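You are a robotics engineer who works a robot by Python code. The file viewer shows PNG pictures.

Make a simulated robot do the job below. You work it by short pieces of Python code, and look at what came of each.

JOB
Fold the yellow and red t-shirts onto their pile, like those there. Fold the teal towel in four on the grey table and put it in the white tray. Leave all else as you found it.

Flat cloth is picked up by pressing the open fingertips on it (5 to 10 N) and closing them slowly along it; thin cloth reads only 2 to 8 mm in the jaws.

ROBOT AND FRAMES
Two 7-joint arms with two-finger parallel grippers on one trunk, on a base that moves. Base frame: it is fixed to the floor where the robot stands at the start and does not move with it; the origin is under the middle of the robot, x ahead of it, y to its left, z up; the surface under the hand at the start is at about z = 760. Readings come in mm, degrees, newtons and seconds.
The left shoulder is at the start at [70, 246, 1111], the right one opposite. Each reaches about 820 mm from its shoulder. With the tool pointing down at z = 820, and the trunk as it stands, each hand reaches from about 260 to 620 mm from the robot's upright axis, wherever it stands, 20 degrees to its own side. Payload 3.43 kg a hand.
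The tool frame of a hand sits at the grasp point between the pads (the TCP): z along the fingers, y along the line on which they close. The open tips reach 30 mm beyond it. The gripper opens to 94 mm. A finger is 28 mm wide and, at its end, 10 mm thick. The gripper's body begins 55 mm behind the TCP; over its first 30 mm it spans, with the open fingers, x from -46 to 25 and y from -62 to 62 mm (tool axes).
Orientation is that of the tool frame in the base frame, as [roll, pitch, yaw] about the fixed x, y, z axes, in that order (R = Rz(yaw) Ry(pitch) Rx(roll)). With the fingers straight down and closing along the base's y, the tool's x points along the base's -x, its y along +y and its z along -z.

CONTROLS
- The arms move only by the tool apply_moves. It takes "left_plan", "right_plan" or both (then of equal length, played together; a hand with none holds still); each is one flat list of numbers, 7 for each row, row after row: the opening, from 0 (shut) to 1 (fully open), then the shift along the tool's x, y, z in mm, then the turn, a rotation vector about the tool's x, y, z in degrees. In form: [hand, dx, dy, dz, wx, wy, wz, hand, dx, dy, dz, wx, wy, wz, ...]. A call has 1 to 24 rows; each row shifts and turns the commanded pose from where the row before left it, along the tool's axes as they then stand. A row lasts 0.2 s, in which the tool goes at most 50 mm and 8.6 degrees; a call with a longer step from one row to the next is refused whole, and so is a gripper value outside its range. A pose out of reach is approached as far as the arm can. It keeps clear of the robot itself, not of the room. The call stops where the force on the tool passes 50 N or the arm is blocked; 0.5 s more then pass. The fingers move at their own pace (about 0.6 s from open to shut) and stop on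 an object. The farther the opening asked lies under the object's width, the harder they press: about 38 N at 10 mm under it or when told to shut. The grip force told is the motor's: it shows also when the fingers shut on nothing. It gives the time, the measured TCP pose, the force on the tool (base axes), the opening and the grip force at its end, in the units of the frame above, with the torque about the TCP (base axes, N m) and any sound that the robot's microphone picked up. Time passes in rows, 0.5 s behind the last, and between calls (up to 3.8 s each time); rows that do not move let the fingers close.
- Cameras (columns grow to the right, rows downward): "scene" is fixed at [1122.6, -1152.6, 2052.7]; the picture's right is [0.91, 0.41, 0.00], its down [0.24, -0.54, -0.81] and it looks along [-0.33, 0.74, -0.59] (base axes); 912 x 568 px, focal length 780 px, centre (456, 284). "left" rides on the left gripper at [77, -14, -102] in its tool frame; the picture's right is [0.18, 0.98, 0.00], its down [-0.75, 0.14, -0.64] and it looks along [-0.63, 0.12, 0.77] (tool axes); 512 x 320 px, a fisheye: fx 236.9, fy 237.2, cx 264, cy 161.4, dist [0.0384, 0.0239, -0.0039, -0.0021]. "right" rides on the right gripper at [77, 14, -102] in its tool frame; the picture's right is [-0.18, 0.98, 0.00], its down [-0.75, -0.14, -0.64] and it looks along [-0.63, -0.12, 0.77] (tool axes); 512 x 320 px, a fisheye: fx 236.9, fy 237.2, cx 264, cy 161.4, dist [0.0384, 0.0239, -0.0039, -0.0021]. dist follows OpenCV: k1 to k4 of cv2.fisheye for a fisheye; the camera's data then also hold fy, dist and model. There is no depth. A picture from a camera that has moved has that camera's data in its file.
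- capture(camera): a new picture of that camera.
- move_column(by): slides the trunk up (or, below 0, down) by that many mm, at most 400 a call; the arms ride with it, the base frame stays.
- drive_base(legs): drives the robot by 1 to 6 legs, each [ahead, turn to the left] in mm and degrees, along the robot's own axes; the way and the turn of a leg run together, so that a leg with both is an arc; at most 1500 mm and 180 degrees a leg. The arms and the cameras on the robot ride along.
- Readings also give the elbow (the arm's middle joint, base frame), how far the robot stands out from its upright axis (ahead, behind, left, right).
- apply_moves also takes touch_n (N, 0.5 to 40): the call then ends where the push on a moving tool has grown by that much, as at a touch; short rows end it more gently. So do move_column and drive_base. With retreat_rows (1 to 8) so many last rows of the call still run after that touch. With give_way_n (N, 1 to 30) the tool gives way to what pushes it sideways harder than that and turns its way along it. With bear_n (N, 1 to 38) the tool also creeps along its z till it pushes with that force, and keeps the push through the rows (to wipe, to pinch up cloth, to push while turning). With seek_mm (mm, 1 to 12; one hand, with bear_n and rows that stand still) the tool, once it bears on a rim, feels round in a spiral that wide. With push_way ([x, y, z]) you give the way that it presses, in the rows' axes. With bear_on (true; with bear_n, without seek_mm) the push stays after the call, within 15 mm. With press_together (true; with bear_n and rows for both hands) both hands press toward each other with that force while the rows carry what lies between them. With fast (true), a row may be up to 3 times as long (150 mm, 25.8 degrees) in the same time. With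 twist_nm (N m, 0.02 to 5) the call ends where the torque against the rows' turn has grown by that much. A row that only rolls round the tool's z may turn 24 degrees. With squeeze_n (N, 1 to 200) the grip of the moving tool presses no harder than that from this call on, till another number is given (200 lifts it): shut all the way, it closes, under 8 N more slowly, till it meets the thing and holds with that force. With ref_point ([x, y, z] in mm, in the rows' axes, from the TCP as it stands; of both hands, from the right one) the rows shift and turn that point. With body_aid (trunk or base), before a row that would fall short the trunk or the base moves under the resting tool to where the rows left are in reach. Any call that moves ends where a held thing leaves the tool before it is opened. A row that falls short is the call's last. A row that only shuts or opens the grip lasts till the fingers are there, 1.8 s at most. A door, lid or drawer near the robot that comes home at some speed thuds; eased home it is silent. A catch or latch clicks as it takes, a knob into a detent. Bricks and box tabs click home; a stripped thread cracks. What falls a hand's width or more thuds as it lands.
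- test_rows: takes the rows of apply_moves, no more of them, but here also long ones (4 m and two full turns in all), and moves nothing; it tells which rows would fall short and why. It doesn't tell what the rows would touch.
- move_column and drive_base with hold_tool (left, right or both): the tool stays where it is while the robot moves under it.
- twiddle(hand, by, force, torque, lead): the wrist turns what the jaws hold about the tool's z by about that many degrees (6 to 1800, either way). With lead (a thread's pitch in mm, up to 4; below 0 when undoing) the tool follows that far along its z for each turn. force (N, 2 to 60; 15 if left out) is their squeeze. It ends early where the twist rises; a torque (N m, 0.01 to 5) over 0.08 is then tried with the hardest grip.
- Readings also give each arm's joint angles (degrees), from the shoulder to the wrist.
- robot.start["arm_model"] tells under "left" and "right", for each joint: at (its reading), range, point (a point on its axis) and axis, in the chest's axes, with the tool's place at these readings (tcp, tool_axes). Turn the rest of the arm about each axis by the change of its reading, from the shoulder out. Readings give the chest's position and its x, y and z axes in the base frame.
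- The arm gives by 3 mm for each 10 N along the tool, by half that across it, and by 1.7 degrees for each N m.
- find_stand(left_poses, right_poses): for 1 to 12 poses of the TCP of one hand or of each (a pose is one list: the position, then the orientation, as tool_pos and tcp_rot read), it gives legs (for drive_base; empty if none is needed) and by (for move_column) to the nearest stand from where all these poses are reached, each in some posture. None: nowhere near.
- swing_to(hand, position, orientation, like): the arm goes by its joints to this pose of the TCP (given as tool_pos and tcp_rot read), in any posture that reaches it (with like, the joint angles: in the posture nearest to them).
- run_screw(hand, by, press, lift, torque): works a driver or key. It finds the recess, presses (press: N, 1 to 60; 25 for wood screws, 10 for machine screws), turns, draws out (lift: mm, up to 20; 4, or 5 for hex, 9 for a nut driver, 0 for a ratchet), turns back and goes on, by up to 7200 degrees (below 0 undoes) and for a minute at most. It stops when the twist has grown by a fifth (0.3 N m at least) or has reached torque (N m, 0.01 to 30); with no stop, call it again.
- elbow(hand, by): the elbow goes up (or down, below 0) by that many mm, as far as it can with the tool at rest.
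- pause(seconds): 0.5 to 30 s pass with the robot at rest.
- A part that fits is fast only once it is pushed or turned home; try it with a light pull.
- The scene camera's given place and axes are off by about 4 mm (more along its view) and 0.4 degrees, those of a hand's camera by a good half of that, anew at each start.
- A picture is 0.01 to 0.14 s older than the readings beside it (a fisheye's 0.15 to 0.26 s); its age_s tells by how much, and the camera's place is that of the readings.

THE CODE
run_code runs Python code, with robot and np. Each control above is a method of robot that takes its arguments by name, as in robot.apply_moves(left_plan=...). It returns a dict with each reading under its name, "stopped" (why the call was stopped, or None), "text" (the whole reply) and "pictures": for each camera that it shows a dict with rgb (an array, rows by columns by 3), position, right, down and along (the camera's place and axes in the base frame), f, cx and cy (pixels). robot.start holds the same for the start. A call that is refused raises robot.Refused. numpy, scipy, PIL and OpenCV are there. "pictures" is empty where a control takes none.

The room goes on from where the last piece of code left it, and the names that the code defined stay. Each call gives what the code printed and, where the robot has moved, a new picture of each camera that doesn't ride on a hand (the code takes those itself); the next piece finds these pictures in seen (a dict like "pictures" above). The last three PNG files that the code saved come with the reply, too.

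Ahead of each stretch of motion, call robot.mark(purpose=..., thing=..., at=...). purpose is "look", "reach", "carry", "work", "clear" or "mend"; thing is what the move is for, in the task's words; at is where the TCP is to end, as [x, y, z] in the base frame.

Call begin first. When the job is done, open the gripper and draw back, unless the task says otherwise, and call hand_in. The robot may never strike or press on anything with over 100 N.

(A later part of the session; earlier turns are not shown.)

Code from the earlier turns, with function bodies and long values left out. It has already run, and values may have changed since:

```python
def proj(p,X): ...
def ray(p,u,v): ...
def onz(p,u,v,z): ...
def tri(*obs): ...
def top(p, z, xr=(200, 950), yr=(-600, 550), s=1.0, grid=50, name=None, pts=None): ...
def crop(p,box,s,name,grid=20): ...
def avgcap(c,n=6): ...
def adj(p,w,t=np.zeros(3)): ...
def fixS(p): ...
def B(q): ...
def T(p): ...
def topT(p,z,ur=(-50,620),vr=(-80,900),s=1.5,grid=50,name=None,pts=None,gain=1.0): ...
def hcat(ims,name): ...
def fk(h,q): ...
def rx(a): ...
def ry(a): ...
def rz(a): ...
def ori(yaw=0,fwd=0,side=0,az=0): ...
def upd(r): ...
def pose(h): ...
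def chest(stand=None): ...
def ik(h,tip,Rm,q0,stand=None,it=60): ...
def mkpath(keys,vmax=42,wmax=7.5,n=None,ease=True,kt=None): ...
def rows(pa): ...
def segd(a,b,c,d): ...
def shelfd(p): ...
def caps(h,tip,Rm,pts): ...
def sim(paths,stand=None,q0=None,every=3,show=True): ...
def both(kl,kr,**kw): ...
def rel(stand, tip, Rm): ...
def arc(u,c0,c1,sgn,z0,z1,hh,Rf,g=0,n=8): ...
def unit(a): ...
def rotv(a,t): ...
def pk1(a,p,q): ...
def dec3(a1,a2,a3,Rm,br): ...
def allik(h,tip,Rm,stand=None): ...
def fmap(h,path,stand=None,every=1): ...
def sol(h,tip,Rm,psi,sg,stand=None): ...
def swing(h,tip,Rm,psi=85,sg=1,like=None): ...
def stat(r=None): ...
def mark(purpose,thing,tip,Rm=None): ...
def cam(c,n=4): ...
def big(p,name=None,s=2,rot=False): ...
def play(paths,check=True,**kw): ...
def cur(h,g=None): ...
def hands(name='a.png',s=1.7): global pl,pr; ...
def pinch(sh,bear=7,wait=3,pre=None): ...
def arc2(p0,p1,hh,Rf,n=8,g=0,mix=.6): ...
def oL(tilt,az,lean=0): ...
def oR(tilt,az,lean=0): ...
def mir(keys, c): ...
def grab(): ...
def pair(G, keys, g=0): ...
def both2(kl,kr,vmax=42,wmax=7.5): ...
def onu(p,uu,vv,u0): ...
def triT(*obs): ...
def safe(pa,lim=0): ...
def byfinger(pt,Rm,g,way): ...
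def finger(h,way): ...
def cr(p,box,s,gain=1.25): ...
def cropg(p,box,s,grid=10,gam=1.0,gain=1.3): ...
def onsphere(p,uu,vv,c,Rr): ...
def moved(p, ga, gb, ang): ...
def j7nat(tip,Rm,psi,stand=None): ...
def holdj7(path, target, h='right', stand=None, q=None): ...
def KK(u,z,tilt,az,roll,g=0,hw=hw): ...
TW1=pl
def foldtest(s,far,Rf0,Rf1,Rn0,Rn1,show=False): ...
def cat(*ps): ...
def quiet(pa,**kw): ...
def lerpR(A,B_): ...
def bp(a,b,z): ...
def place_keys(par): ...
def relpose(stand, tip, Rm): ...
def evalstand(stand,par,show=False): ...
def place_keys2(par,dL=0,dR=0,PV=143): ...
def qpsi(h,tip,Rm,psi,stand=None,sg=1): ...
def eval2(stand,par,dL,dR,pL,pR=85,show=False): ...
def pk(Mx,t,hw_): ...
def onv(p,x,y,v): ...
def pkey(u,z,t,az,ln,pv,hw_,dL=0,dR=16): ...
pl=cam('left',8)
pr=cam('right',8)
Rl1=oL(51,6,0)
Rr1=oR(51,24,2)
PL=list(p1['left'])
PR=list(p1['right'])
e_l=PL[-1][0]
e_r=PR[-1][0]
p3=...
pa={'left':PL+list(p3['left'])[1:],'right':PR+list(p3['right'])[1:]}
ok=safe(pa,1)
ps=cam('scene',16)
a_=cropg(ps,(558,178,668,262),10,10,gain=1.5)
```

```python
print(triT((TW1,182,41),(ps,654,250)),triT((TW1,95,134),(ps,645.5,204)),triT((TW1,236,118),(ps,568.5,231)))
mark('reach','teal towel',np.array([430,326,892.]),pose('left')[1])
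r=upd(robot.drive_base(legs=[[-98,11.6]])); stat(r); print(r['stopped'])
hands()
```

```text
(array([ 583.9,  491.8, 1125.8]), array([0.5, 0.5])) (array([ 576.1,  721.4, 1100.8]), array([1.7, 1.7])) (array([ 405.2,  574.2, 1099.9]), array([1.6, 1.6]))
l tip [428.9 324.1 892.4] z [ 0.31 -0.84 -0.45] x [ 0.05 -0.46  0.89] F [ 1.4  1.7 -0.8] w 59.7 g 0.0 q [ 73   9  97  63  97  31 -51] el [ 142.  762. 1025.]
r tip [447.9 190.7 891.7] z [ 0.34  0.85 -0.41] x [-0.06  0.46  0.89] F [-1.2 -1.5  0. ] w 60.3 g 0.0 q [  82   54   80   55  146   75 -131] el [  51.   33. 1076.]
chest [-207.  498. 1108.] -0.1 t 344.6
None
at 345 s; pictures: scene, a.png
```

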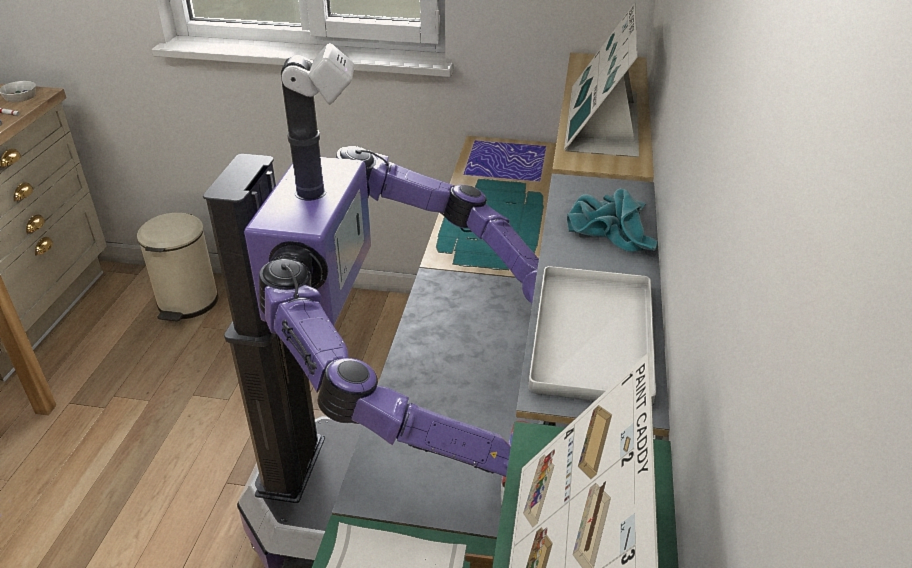

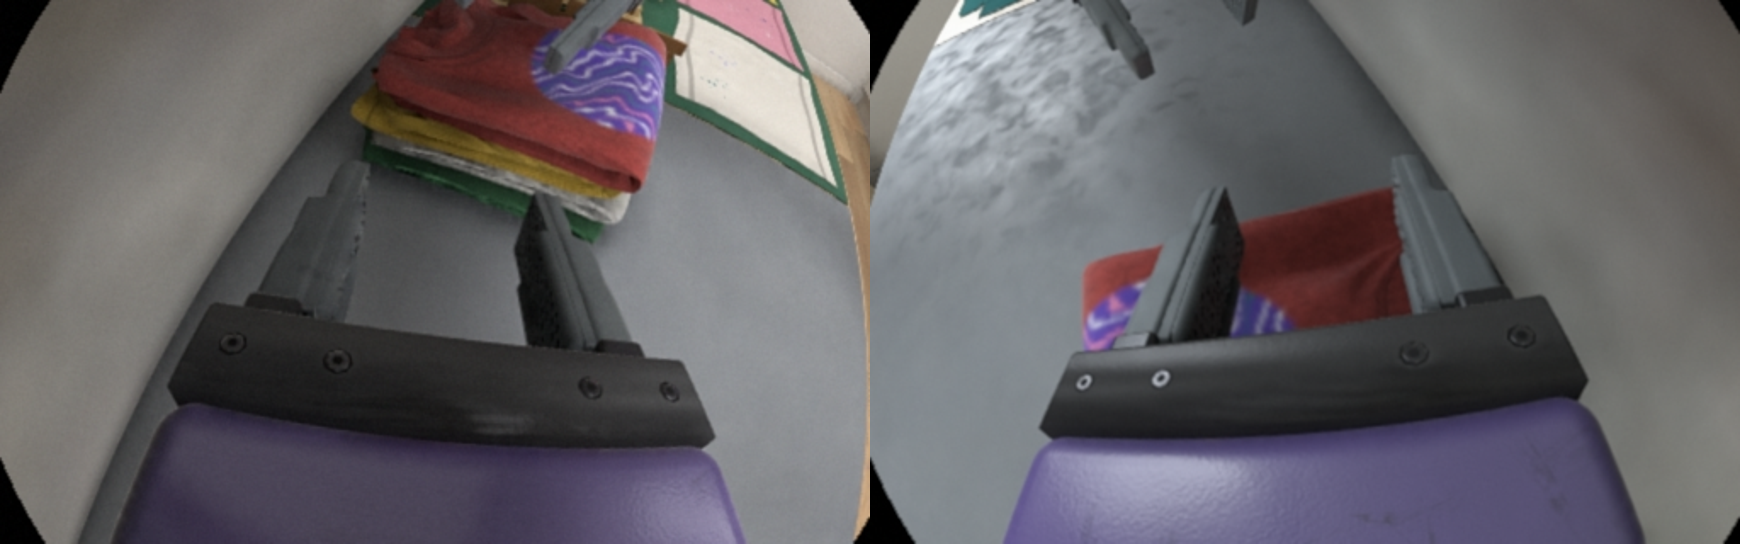

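```python
kl=[cur('left',60),(np.array([335,440,900.]),oL(56,18,6),55),(np.array([250,600,950.]),oL(44,35,4),50),(np.array([245,715,1110.]),oL(40,62),45),(np.array([335,735,1228.]),ori(180,35,-4),42),(np.array([470,725,1228.]),ori(180,35),40)]
kr=[cur('right',60),(np.array([345,210,905.]),oR(60,22,10),55),(np.array([255,275,960.]),oR(48,35,6),50),(np.array([245,380,1110.]),oR(42,62),45),(np.array([335,465,1228.]),ori(-180,35,4),42),(np.array([470,495,1228.]),ori(-180,35),40)]
pa=both2(kl,kr,vmax=46,wmax=8); ok=safe(pa,8); print(len(pa['left']),ok); q=sim(pa,every=2)
```

```text
{'err': 0, 'shelf': 9, 'arms': 86, 'table': 128}
24 True
 0 l e0 q[ 73   9  97  63  97  31 -51] el[ 141  761 1025] sh14 | r e0 q[  82   54   80   55  146   75 -131] el[  51   33 1075] sh24 | arms 125
 2 l e0 q[ 76  19  91  79  90  28 -36] el[ 138  812 1041] sh9 | r e0 q[  84   64   79   72  145   65 -124] el[  12    3 1085] sh18 | arms 155
 4 l e0 q[ 82  34  85  99  80  28 -20] el[ 117  881 1069] sh20 | r e0 q[  88   77   76   92  140   53 -110] el[ -46  -24 1098] sh27 | arms 204
 6 l e0 q[ 87  48  82 116  66  34  -4] el[  77  941 1094] sh48 | r e0 q[ 94  87  74 110 125  45 -86] el[ -97  -36 1102] sh52 | arms 251
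 8 l e0 q[ 93  63  81 131  61  44   2] el[  19  990 1113] sh82 | r e0 q[ 96  95  78 127 101  45 -55] el[-132  -39 1102] sh87 | arms 290
10 l e0 q[100  74  83 137  65  56   1] el[ -32 1015 1123] sh95 | r e0 q[ 99  93  83 136  82  52 -26] el[-123  -39 1107] sh94 | arms 314
12 l e0 q[108  82  88 138  71  70  -1] el[ -72 1027 1129] sh101 | r e0 q[106  83  90 139  69  67   2] el[ -74  -32 1127] sh98 | arms 320
14 l e0 q[117  81  95 133  72  87   1] el[ -74 1026 1143] sh95 | r e0 q[116  66  96 134  65  85  19] el[  -7    0 1174] sh95 | arms 283
16 l e0 q[124  71  97 122  67 103   5] el[ -39 1009 1178] sh104 | r e0 q[124  46  96 118  63  99  29] el[  43   62 1234] sh104 | arms 222
18 l e0 q[129  57  94 103  60 113   8] el[   4  972 1223] sh123 | r e0 q[130  28  92  93  61 108  30] el[  68  144 1282] sh123 | arms 162
20 l e0 q[127  47  91  88  57 111   6] el[  37  937 1240] sh123 | r e0 q[129  15  88  72  60 108  24] el[  87  206 1287] sh123 | arms 125
22 l e0 q[124  35  89  68  56 106  -1] el[  76  885 1248] sh123 | r e0 q[125  -1  85  43  61 105  11] el[ 101  284 1271] sh123 | arms 93
23 l e0 q[123  31  89  62  56 105  -3] el[  85  869 1250] sh123 | r e0 q[124  -7  85  31  61 104   5] el[ 100  315 1263] sh123 | arms 86
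{'err': 0, 'shelf': 9, 'arms': 86, 'table': 128}
at 345 s; pictures: none, as the robot has not moved
```

```python
kl=[cur('left',60),(np.array([335,440,900.]),oL(56,18,6),55),(np.array([255,590,940.]),oL(44,35,4),50),(np.array([250,690,1020.]),oL(40,58),45)]
kr=[cur('right',60),(np.array([345,210,905.]),oR(60,22,10),55),(np.array([260,270,950.]),oR(48,35,6),50),(np.array([250,350,1020.]),oR(42,55),45)]
pa=both2(kl,kr,vmax=46,wmax=8); ok=safe(pa,8); print(len(pa['left']),ok)
RfL=ori(180,35); RfR=ori(-180,38,0,18)
mark('reach','teal towel',np.array([470,495,1228.]),RfR)
r=play(pa) if ok else None
if r is not None:
    r=upd(robot.move_column(by=140)); stat(r)
    kl=[cur('left',45),(np.array([335,730,1222.]),ori(180,35,-8,-8),42),(np.array([470,728,1228.]),RfL,40)]
    kr=[cur('right',45),(np.array([335,435,1222.]),ori(-180,38,4,24),42),(np.array([475,490,1228.]),RfR,40)]
    pa=both2(kl,kr,vmax=44,wmax=8); ok=safe(pa,20); print(len(pa['left']),ok)
    if ok: r=play(pa)
    hands()
```

```text
{'err': 0, 'shelf': 9, 'arms': 125, 'table': 128}
13 True
l tip [ 249.8  691.2 1020.5] z [ 0.55 -0.34 -0.76] x [ 0.65 -0.41  0.64] F [ 1.2 -0.3 -1.2] w 46.5 g 0.1 q [108  82  89 139  65  74   8] el [ -71. 1027. 1129.]
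r tip [ 249.   350.1 1020.8] z [ 0.55  0.38 -0.74] x [0.61 0.43 0.67] F [-0.4 -0.4 -1. ] w 45.3 g 0.0 q [108  75  88 139  63  71  14] el [ -42.  -20. 1139.]
chest [-208.  499. 1108.] -0.1 t 347.9
l tip [ 249.7  691.1 1159.6] z [ 0.55 -0.34 -0.76] x [ 0.65 -0.41  0.64] F [ 0.9  0.3 -0.7] w 46.5 g 0.0 q [106  82  90 139  65  75   8] el [ -71. 1027. 1267.]
r tip [ 249.1  350.  1159.5] z [ 0.55  0.38 -0.74] x [0.61 0.43 0.67] F [-1.4  0.6 -0.4] w 45.3 g 0.1 q [107  75  89 139  62  71  14] el [ -41.  -20. 1276.]
chest [-208.  499. 1247.] -0.1 t 350.1
{'err': 0, 'shelf': 110, 'arms': 124, 'table': 429}
9 True
l tip [ 469.8  727.8 1228.3] z [ 0.57 -0.   -0.82] x [ 0.82 -0.    0.57] F [ 0.6 -0.1 -0.1] w 40.5 g 0.0 q [111  43  86  83  55  91  14] el [  81.  920. 1329.]
r tip [ 474.3  490.8 1228.4] z [ 0.58  0.2  -0.79] x [0.75 0.25 0.61] F [-1.  -0.8 -0.3] w 39.3 g 0.1 q [110  17  86  70  62  80  16] el [ 131.  197. 1345.]
chest [-208.  499. 1248.] -0.1 t 352.5
at 353 s; pictures: scene, a.png
```

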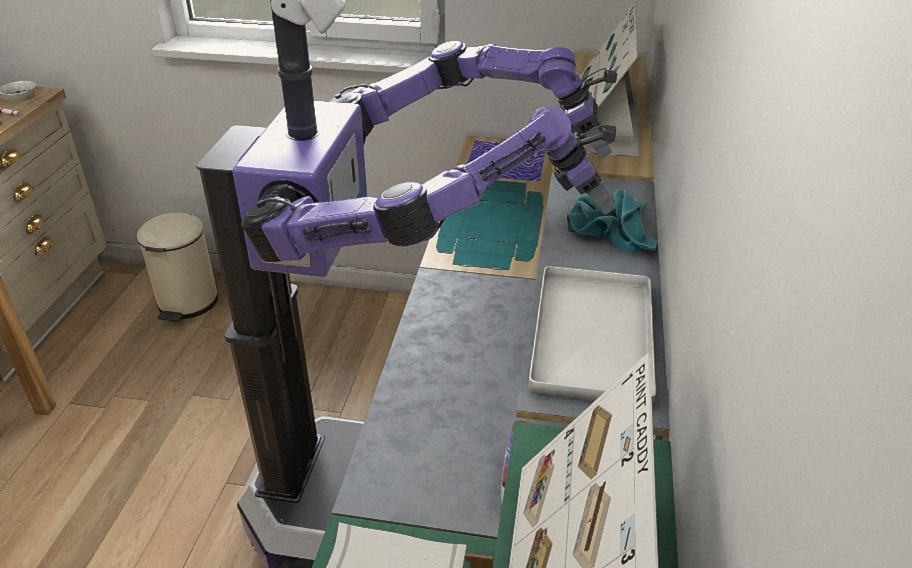

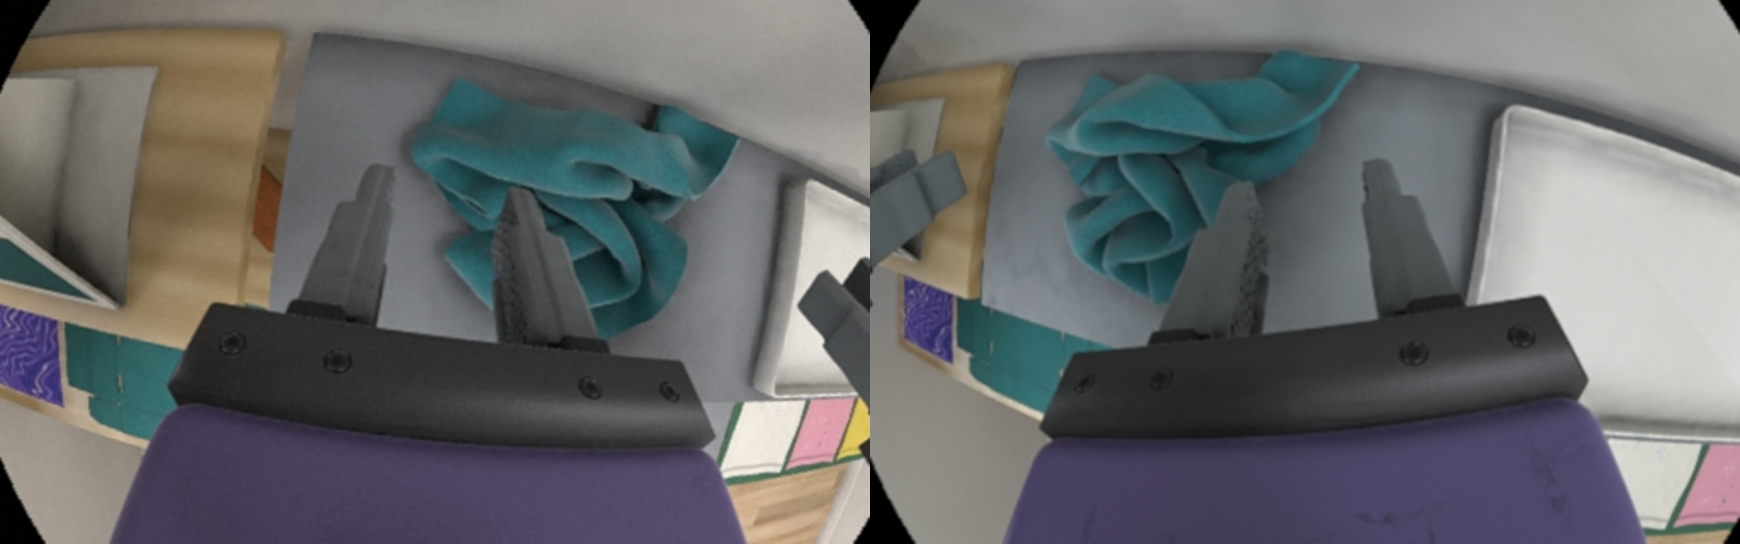

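```python
pl=cam('left',12); pr=cam('right',12); TWL=pl; TWR=pr
cropg(pl,(235,35,445,205),7,10,gain=1.9).save('b.png')
cropg(pr,(95,20,300,185),7,10,gain=1.9).save('c.png')
```

```text
at 353 s; pictures: b.png, c.png
```

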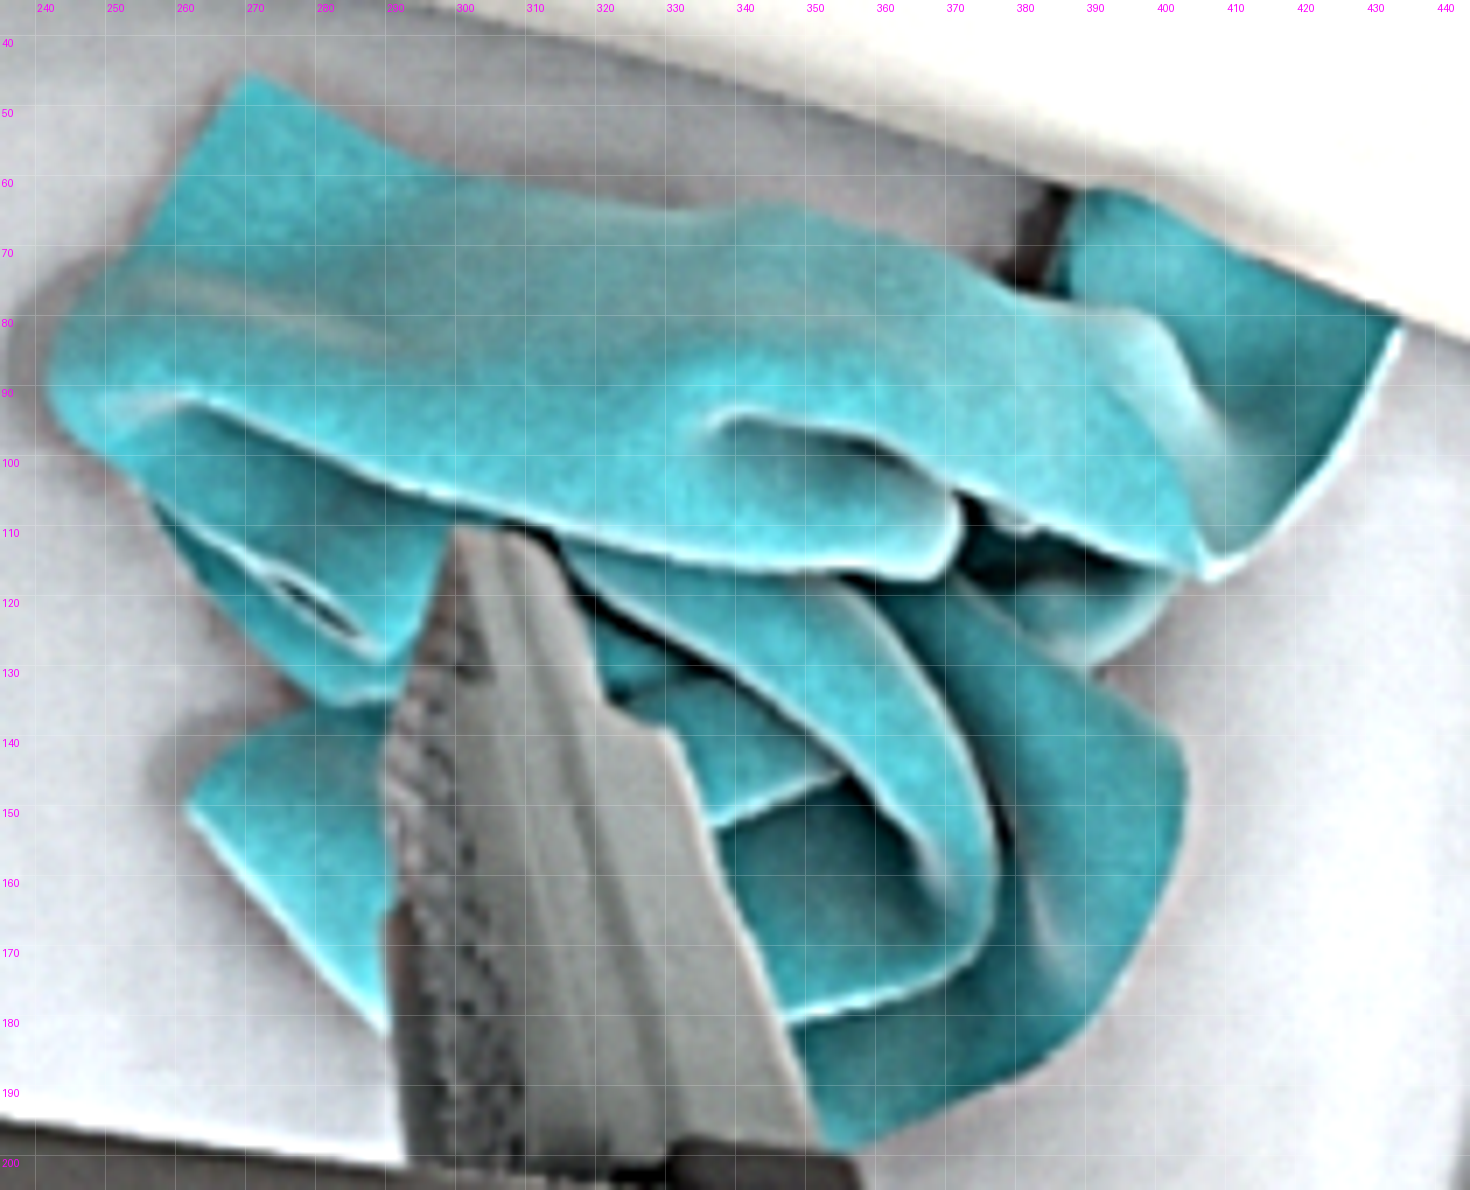

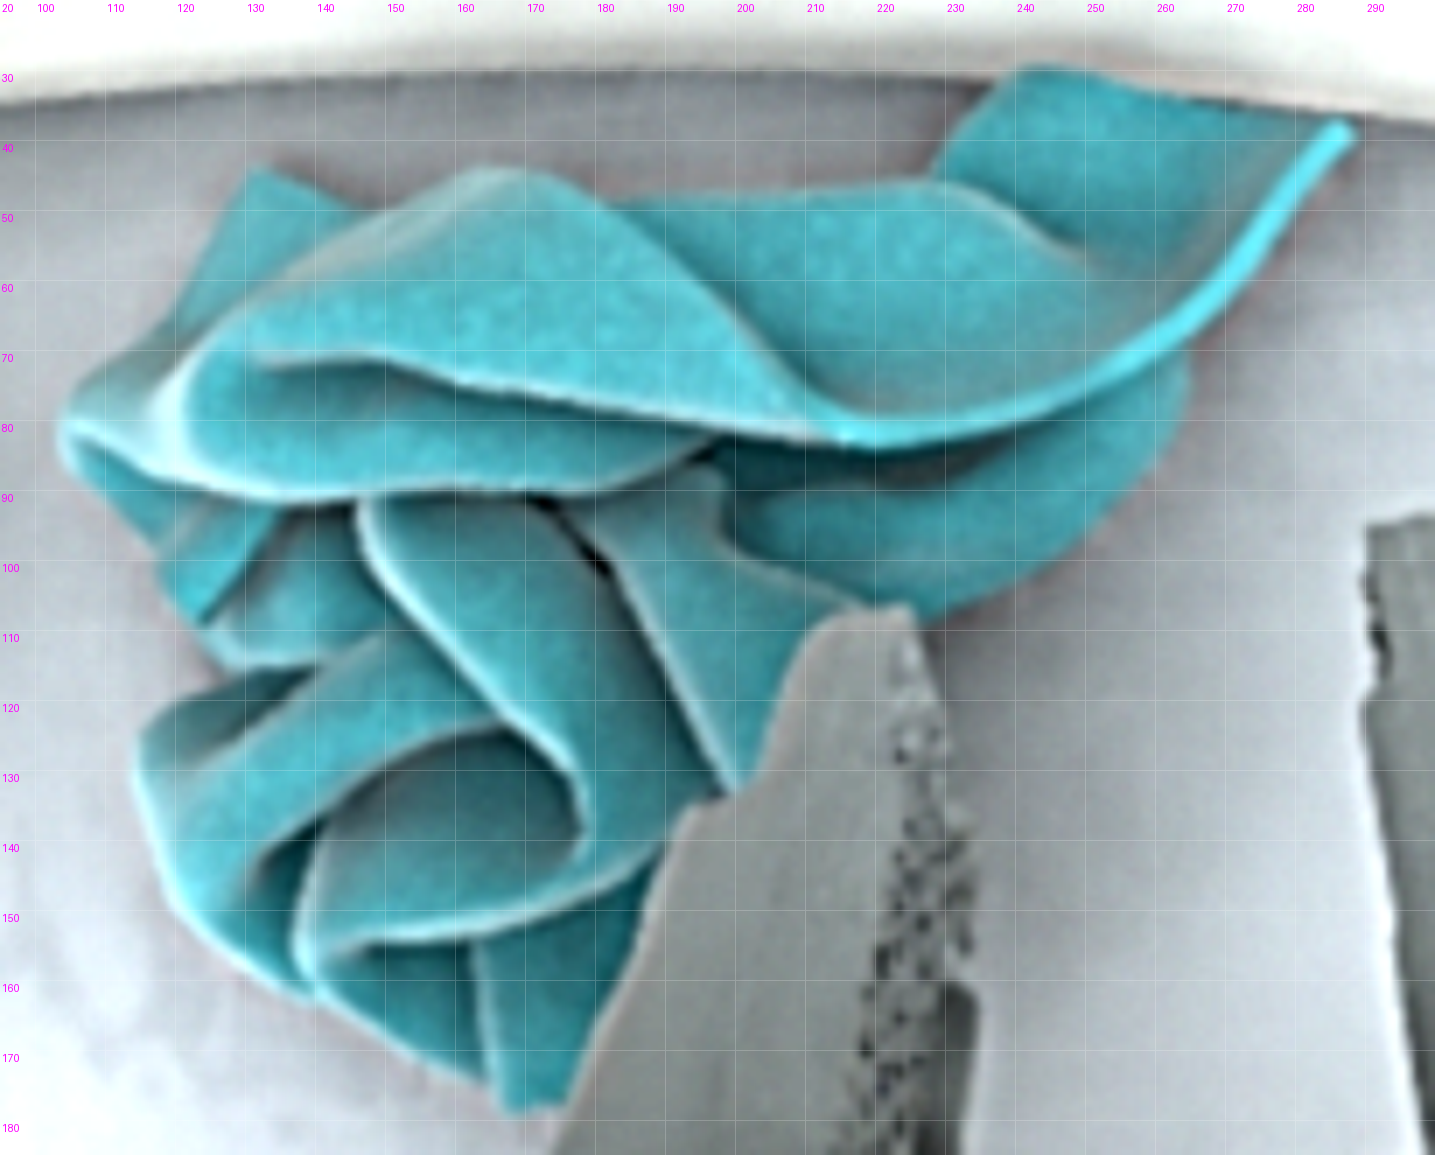

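```python
print('C1',triT((pl,435,80),(pr,287,38),(TW1,182,41)))
print('C2',triT((pl,270.5,45),(pr,132,44),(TW1,95,134)))
print('rim low',triT((pl,407,117),(pr,235,80)),triT((pl,407,117),(pr,225,82)),triT((pl,407,117),(pr,245,77)))
print('rim mid',triT((pl,427,97),(pr,270,59)),triT((pl,427,97),(pr,265,65)))
print('hump',triT((pl,392,62),(pr,242,29)))
hcat([topT(pl,1103,(500,620),(660,780),6,grid=10,gain=1.8),topT(pr,1120,(500,620),(450,570),6,grid=10,gain=1.8)],'b.png')
```

```text
C1 (array([ 581.5,  495.4, 1130.1]), array([1.5, 2.4, 1.1]))
C2 (array([ 576.5,  722.6, 1103.3]), array([1.6, 2.1, 0.6]))
rim low (array([ 521.1,  543.3, 1134.6]), array([4.7, 4.7])) (array([ 517.1,  551. , 1143.6]), array([3., 3.])) (array([ 525.7,  535.2, 1125.6]), array([7.1, 7.1]))
rim mid (array([ 553.2,  510.1, 1132.2]), array([2., 2.])) (array([ 548.3,  514. , 1135.2]), array([1.6, 1.6]))
hump (array([ 597.3,  555.5, 1108.1]), array([3.7, 3.7]))
at 353 s; pictures: b.png
```

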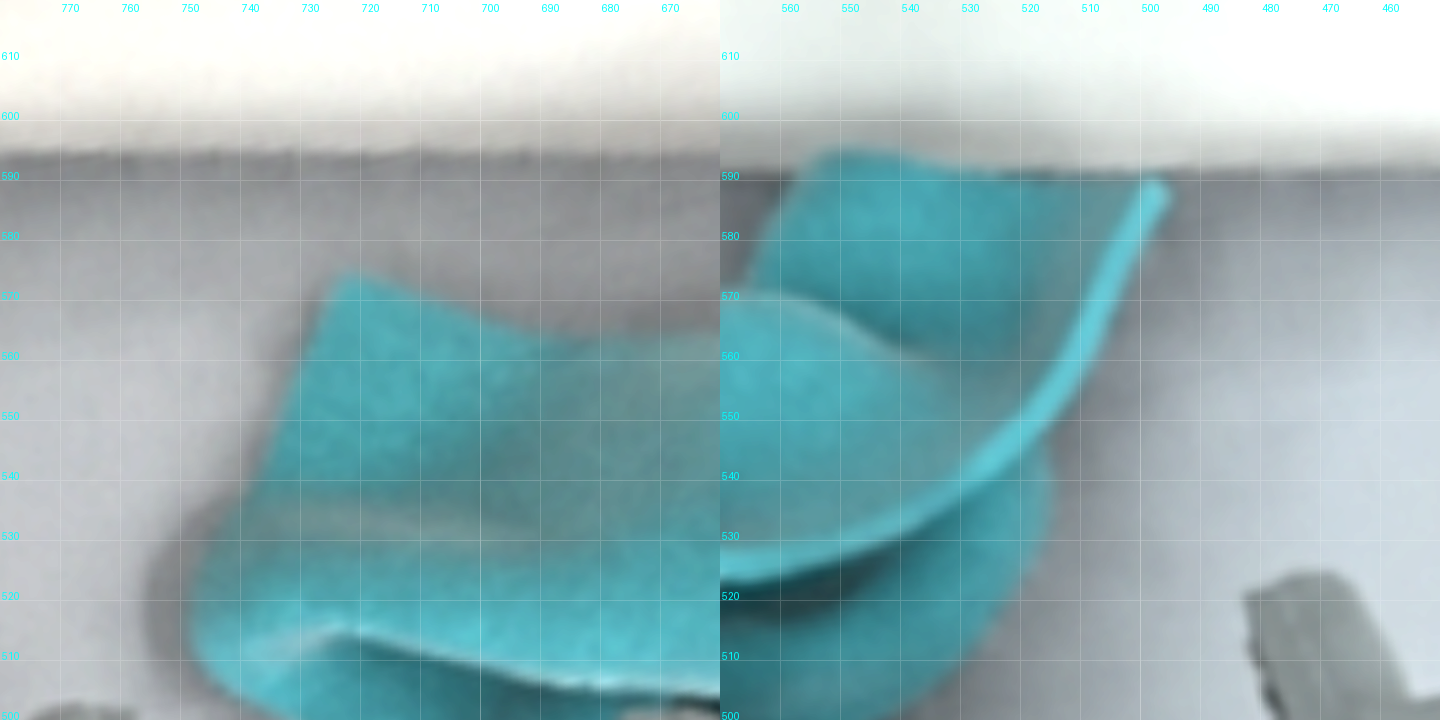

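```python
RL=ori(180,32,0,-16); RR=ori(-180,42,0,4)
gl=np.array([561,719.5,1113.]); gr=np.array([573,501,1115.])
kl=[cur('left',40),(np.array([532,724,1195.]),RL,36),(np.array([552,721,1145.]),RL,35),(gl,RL,35)]
kr=[cur('right',40),(np.array([535,497,1190.]),RR,44),(np.array([560,500,1145.]),RR,44),(gr,RR,44)]
pa=both2(kl,kr,vmax=26,wmax=6); q=sim(pa,every=3)
for h,(t_,R__,g_) in (('left',kl[-1]),('right',kr[-1])):
    tcp=t_-R__[:,2]*30; print(h,'camera',np.round(tcp+R__@np.array([77,-14 if h=='left' else 14,-102.])))
mark('reach','teal towel: two corners',gr,RR)
r=play(pa,touch_n=8) if False else play(pa)
hands()
```

```text
0 l e0 q[111  43  87  83  55  91  14] el[  80  920 1329] sh123 | r e0 q[110  17  86  70  62  80  16] el[ 130  197 1345] sh123 | arms 124
 3 l e0 q[106  35  89  64  64  84  -6] el[ 108  886 1315] sh101 | r e0 q[107   7  83  57  56  77  25] el[ 141  245 1329] sh95 | arms 116
 6 l e0 q[ 98  30  90  53  67  77 -13] el[ 126  862 1285] sh36 | r e0 q[99 -1 82 41 55 70 26] el[ 147  288 1290] sh35 | arms 107
 8 l e0 q[ 95  28  90  51  67  74 -13] el[ 131  855 1272] sh8 | r e0 q[96 -4 82 35 55 66 25] el[ 147  304 1273] sh9 | arms 105
{'err': 0, 'shelf': 8, 'arms': 105, 'table': 384}
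left camera [ 560.  734. 1266.]
right camera [ 543.  485. 1265.]
l tip [ 561.5  719.5 1112.9] z [ 0.51 -0.15 -0.85] x [ 0.81 -0.23  0.53] F [0.9 0.1 0.3] w 34.5 g 0.0 q [ 95  28  89  51  68  73 -12] el [ 130.  855. 1272.]
r tip [ 573.6  499.8 1116. ] z [ 0.67  0.05 -0.74] x [0.74 0.05 0.67] F [-1.1  0.2  0.1] w 45.3 g 0.6 q [96 -4 82 35 55 66 25] el [ 147.  304. 1274.]
chest [-208.  499. 1248.] -0.1 t 354.7
at 355 s; pictures: scene, a.png
```

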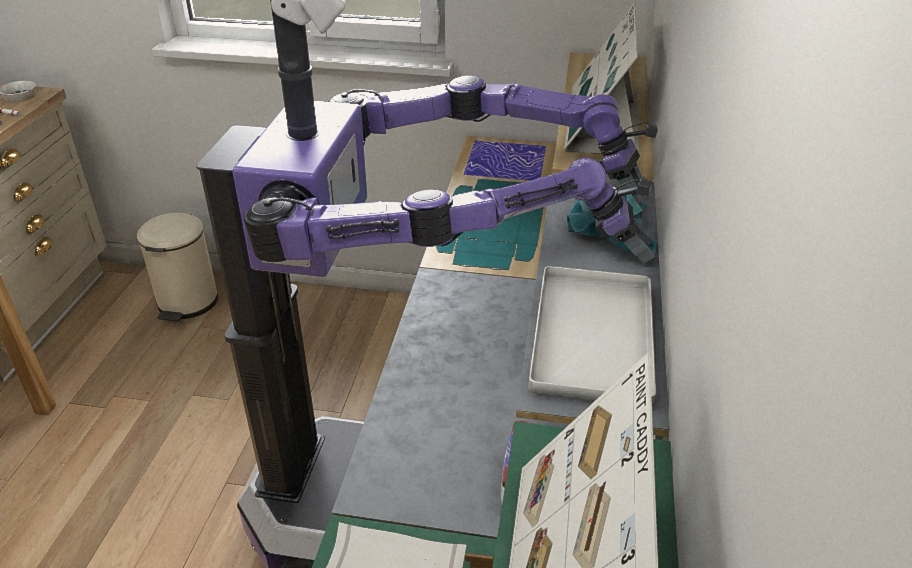

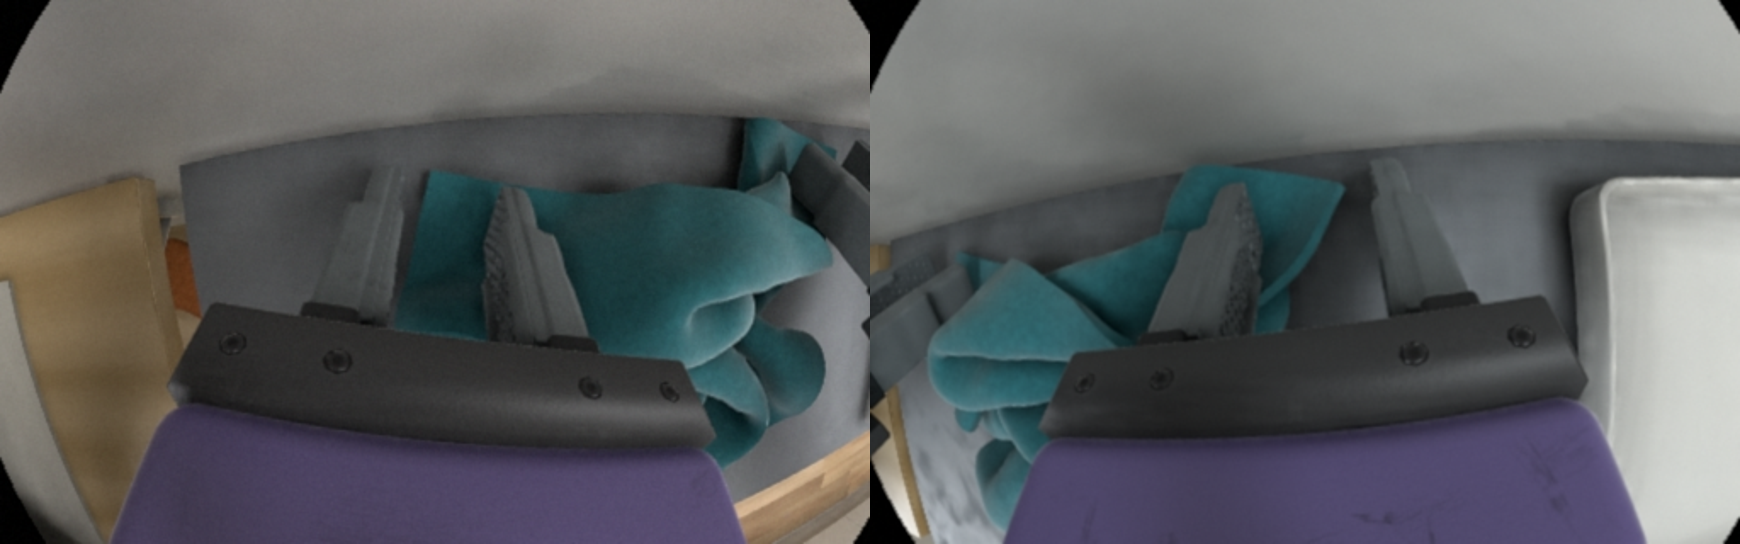

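```python
mark('reach','teal towel: two corners',gr,RR)
rr=[]
for g_ in (34,24,15,0,0): rr+=[g_/94,0,0,0,0,0,0]
r=upd(robot.apply_moves(right_plan=rr))
yv=RL[:,1]*np.sign(RL[1,1])
r=pinch({'left':-yv*(35-6)/2*0.7},bear=7,wait=3)
hands()
```

```text
l tip [ 563.1  709.4 1109.1] z [ 0.51 -0.15 -0.85] x [ 0.81 -0.23  0.53] F [1.1 2.6 6.8] w 5.4 g 3.9 q [ 95  27  89  50  68  73 -12] el [ 134.  848. 1271.]
r tip [ 572.8  500.6 1116.3] z [ 0.67  0.05 -0.74] x [0.74 0.05 0.67] F [-1.2 -0.1 -0.7] w 2.4 g 37.7 q [96 -4 82 35 55 66 25] el [ 147.  304. 1273.]
chest [-209.  499. 1248.] -0.1 t 363.8
at 364 s; pictures: scene, a.png
```

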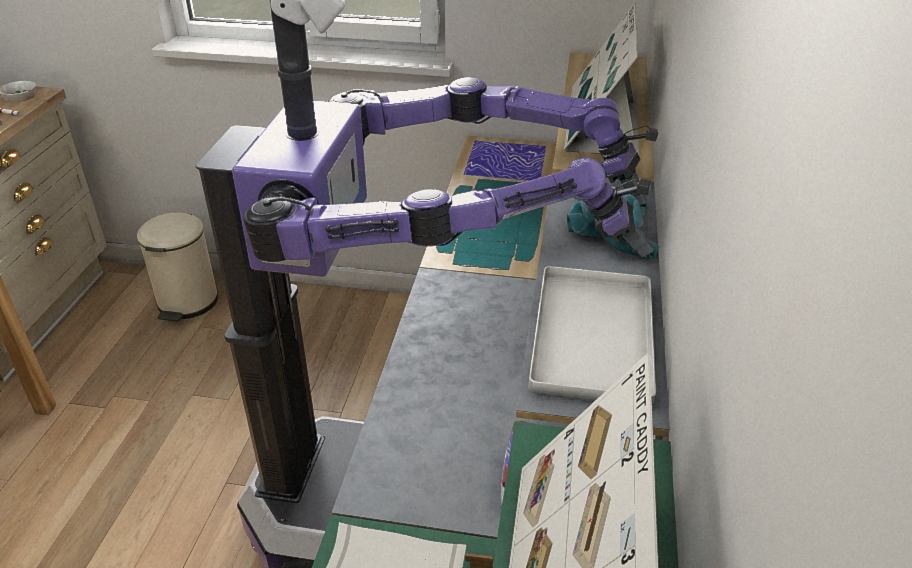

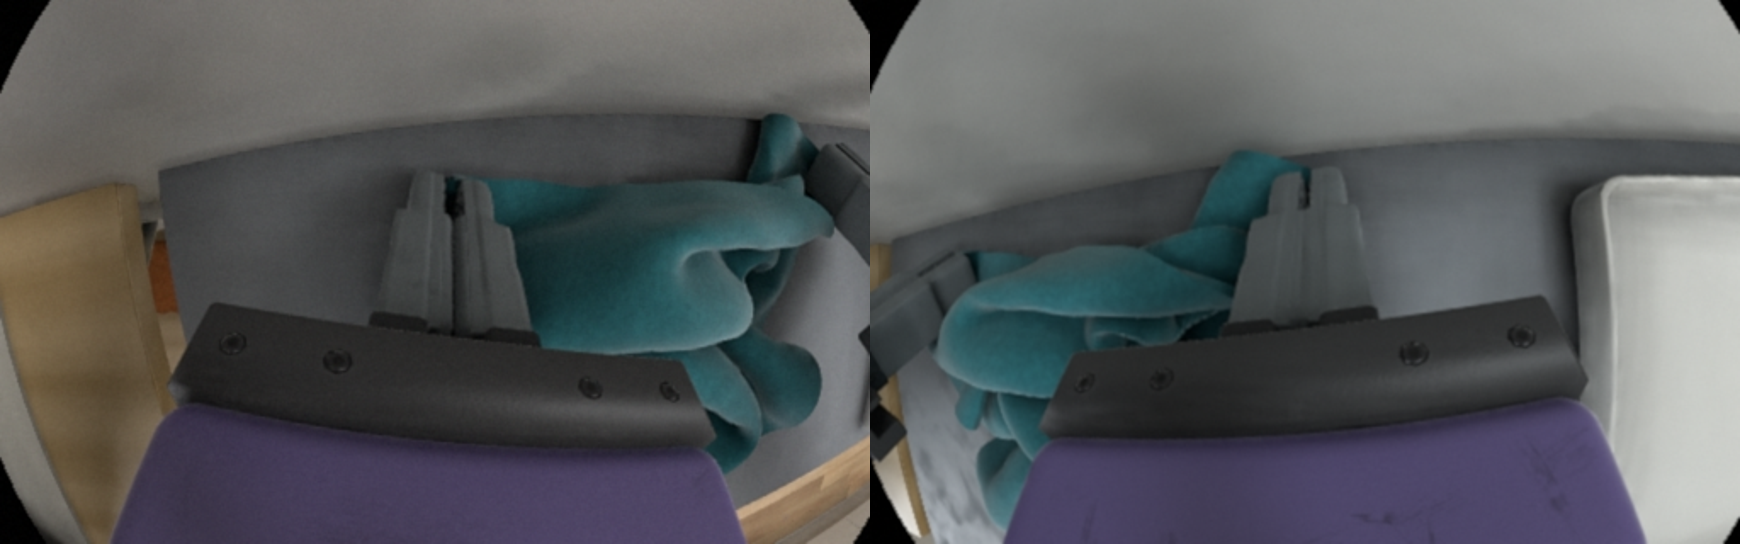

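```python
tl,Rl=pose('left'); tr,Rr=pose('right')
kl=[cur('left',0),(tl+[-14,0,40],Rl,0),(np.array([495,720,1270.]),ori(180,40,0,-16),0),(np.array([430,728,1400.]),ori(180,52,0,-22),0)]
kr=[cur('right',0),(tr+[-20,0,40],Rr,0),(np.array([498,482,1272.]),ori(-180,46,0,12),0),(np.array([430,466,1400.]),ori(-180,52,0,22),0)]
pa=both2(kl,kr,vmax=36,wmax=6); ok=safe(pa,0); print(len(pa['left']),ok)
mark('carry','teal towel: to the grey table',kl[-1][0],kl[-1][1])
r=play(pa)
hands()
```

```text
{'err': 0, 'shelf': 4, 'arms': 95, 'table': 385}
11 True
l tip [ 429.8  720.3 1395. ] z [ 0.72 -0.31 -0.62] x [ 0.57 -0.23  0.79] F [  0.3 -12.5  -0.9] w 7.2 g 10.4 q [120  51  97  86  70  84  -7] el [  38.  952. 1353.]
r tip [ 430.5  470.7 1398.9] z [ 0.73  0.3  -0.62] x [0.57 0.23 0.79] F [ 0.5 12.1 -1.7] w 2.7 g 38.0 q [123  25  93  78  63  82  14] el [  91.  155. 1398.]
chest [-208.  499. 1248.] -0.1 t 366.3
at 367 s; pictures: scene, a.png
```

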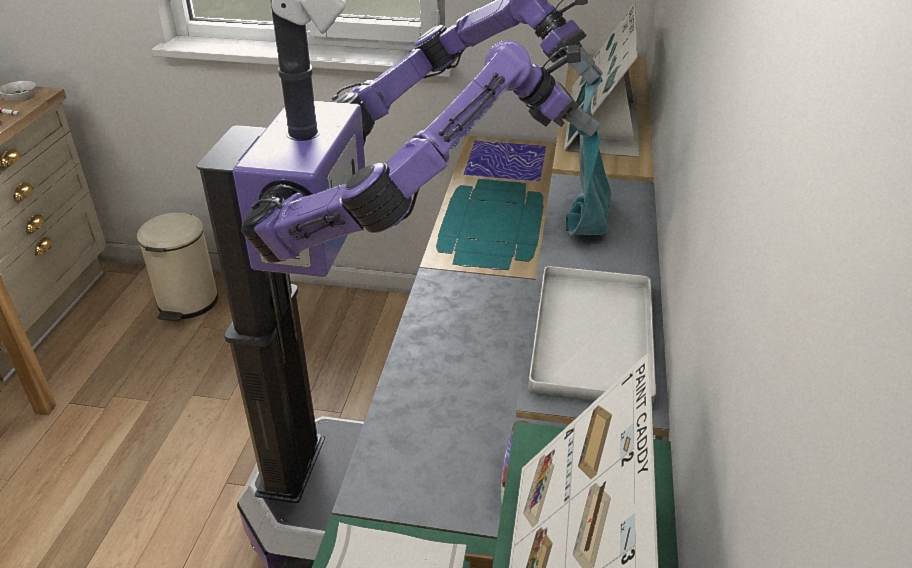

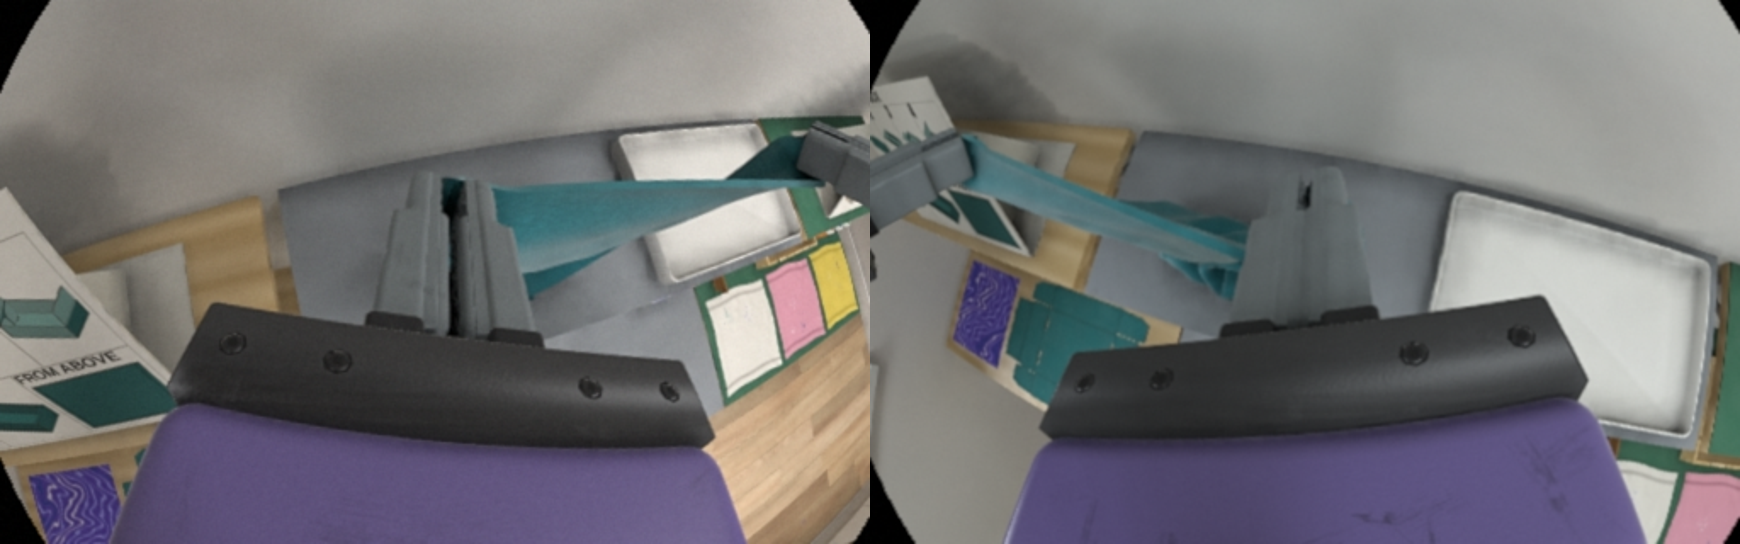

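```python
def pr_(M,ang,hw_):
    d=rz(ang)@np.array([0,hw_,0]); M=np.array(M,float); return M+d,M-d
l1,r1=pr_((418,595,1404),2,120); l2,r2=pr_((330,575,1412),14,120); l3,r3=pr_((235,545,1405),32,120)
kl=[cur('left',0),(l1,ori(180,50,0,-21),0),(l2,ori(180,44,0,-10),0),(l3,ori(180,36,0,6),0)]
kr=[cur('right',0),(r1,ori(-180,50,0,21),0),(r2,ori(-180,46,0,16),0),(r3,ori(-180,42,0,10),0)]
pa=both2(kl,kr,vmax=30,wmax=6); ok=safe(pa,0); print(len(pa['left']),ok)
print([round(float(np.linalg.norm(a[0]-b[0]))) for a,b in zip(pa['left'],pa['right'])])
mark('carry','teal towel: to the grey table',l3,kl[-1][1])
r=play(pa)
```

```text
{'err': 0, 'shelf': 287, 'arms': 99, 'table': 433}
11 True
[250, 242, 237, 236, 239, 240, 240, 239, 239, 240, 240]
l tip [ 173.9  648.9 1403.3] z [ 0.59  0.07 -0.81] x [0.8  0.09 0.59] F [ 1.1 -0.4  0.3] w 3.3 g 37.7 q [148  45  93 113  62 133  26] el [ -21.  930. 1440.]
r tip [ 299.3  439.5 1405.2] z [ 0.66  0.11 -0.74] x [0.73 0.13 0.67] F [-0.7 -0.1 -1.5] w 2.4 g 38.2 q [137  32  90  96  65 105  24] el [  38.  126. 1441.]
chest [-208.  499. 1248.] -0.1 t 370.2
at 370 s; pictures: scene
```

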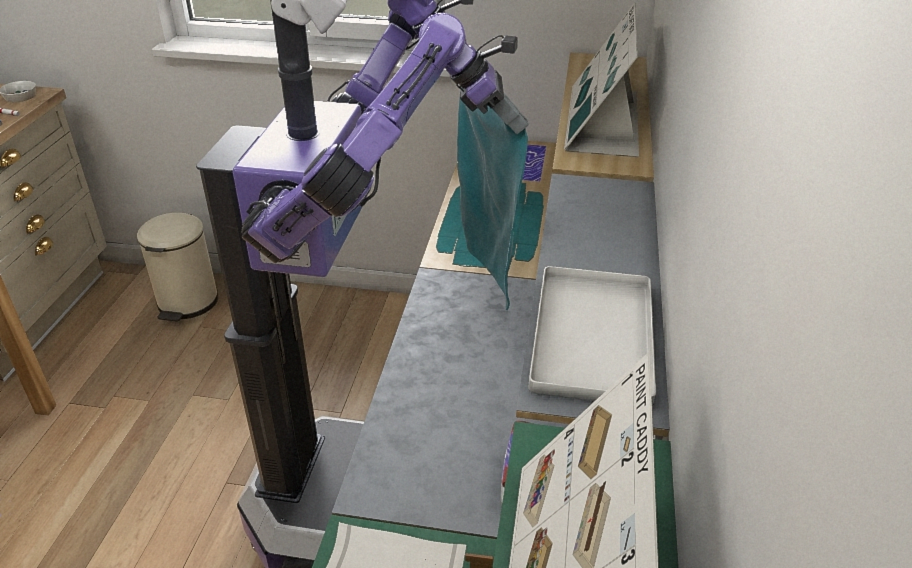

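```python
hands(); ps=cam('scene',4); cr(ps,(420,60,620,340),3).save('s.png'); stat()
```

```text
l tip [ 173.9  648.9 1403.3] z [ 0.59  0.07 -0.81] x [0.8  0.09 0.59] F [ 1.1 -0.4  0.3] w 3.3 g 37.7 q [148  45  93 113  62 133  26] el [ -21.  930. 1440.]
r tip [ 299.3  439.5 1405.2] z [ 0.66  0.11 -0.74] x [0.73 0.13 0.67] F [-0.7 -0.1 -1.5] w 2.4 g 38.2 q [137  32  90  96  65 105  24] el [  38.  126. 1441.]
chest [-208.  499. 1248.] -0.1 t 370.2
at 376 s; pictures: a.png, s.png
```

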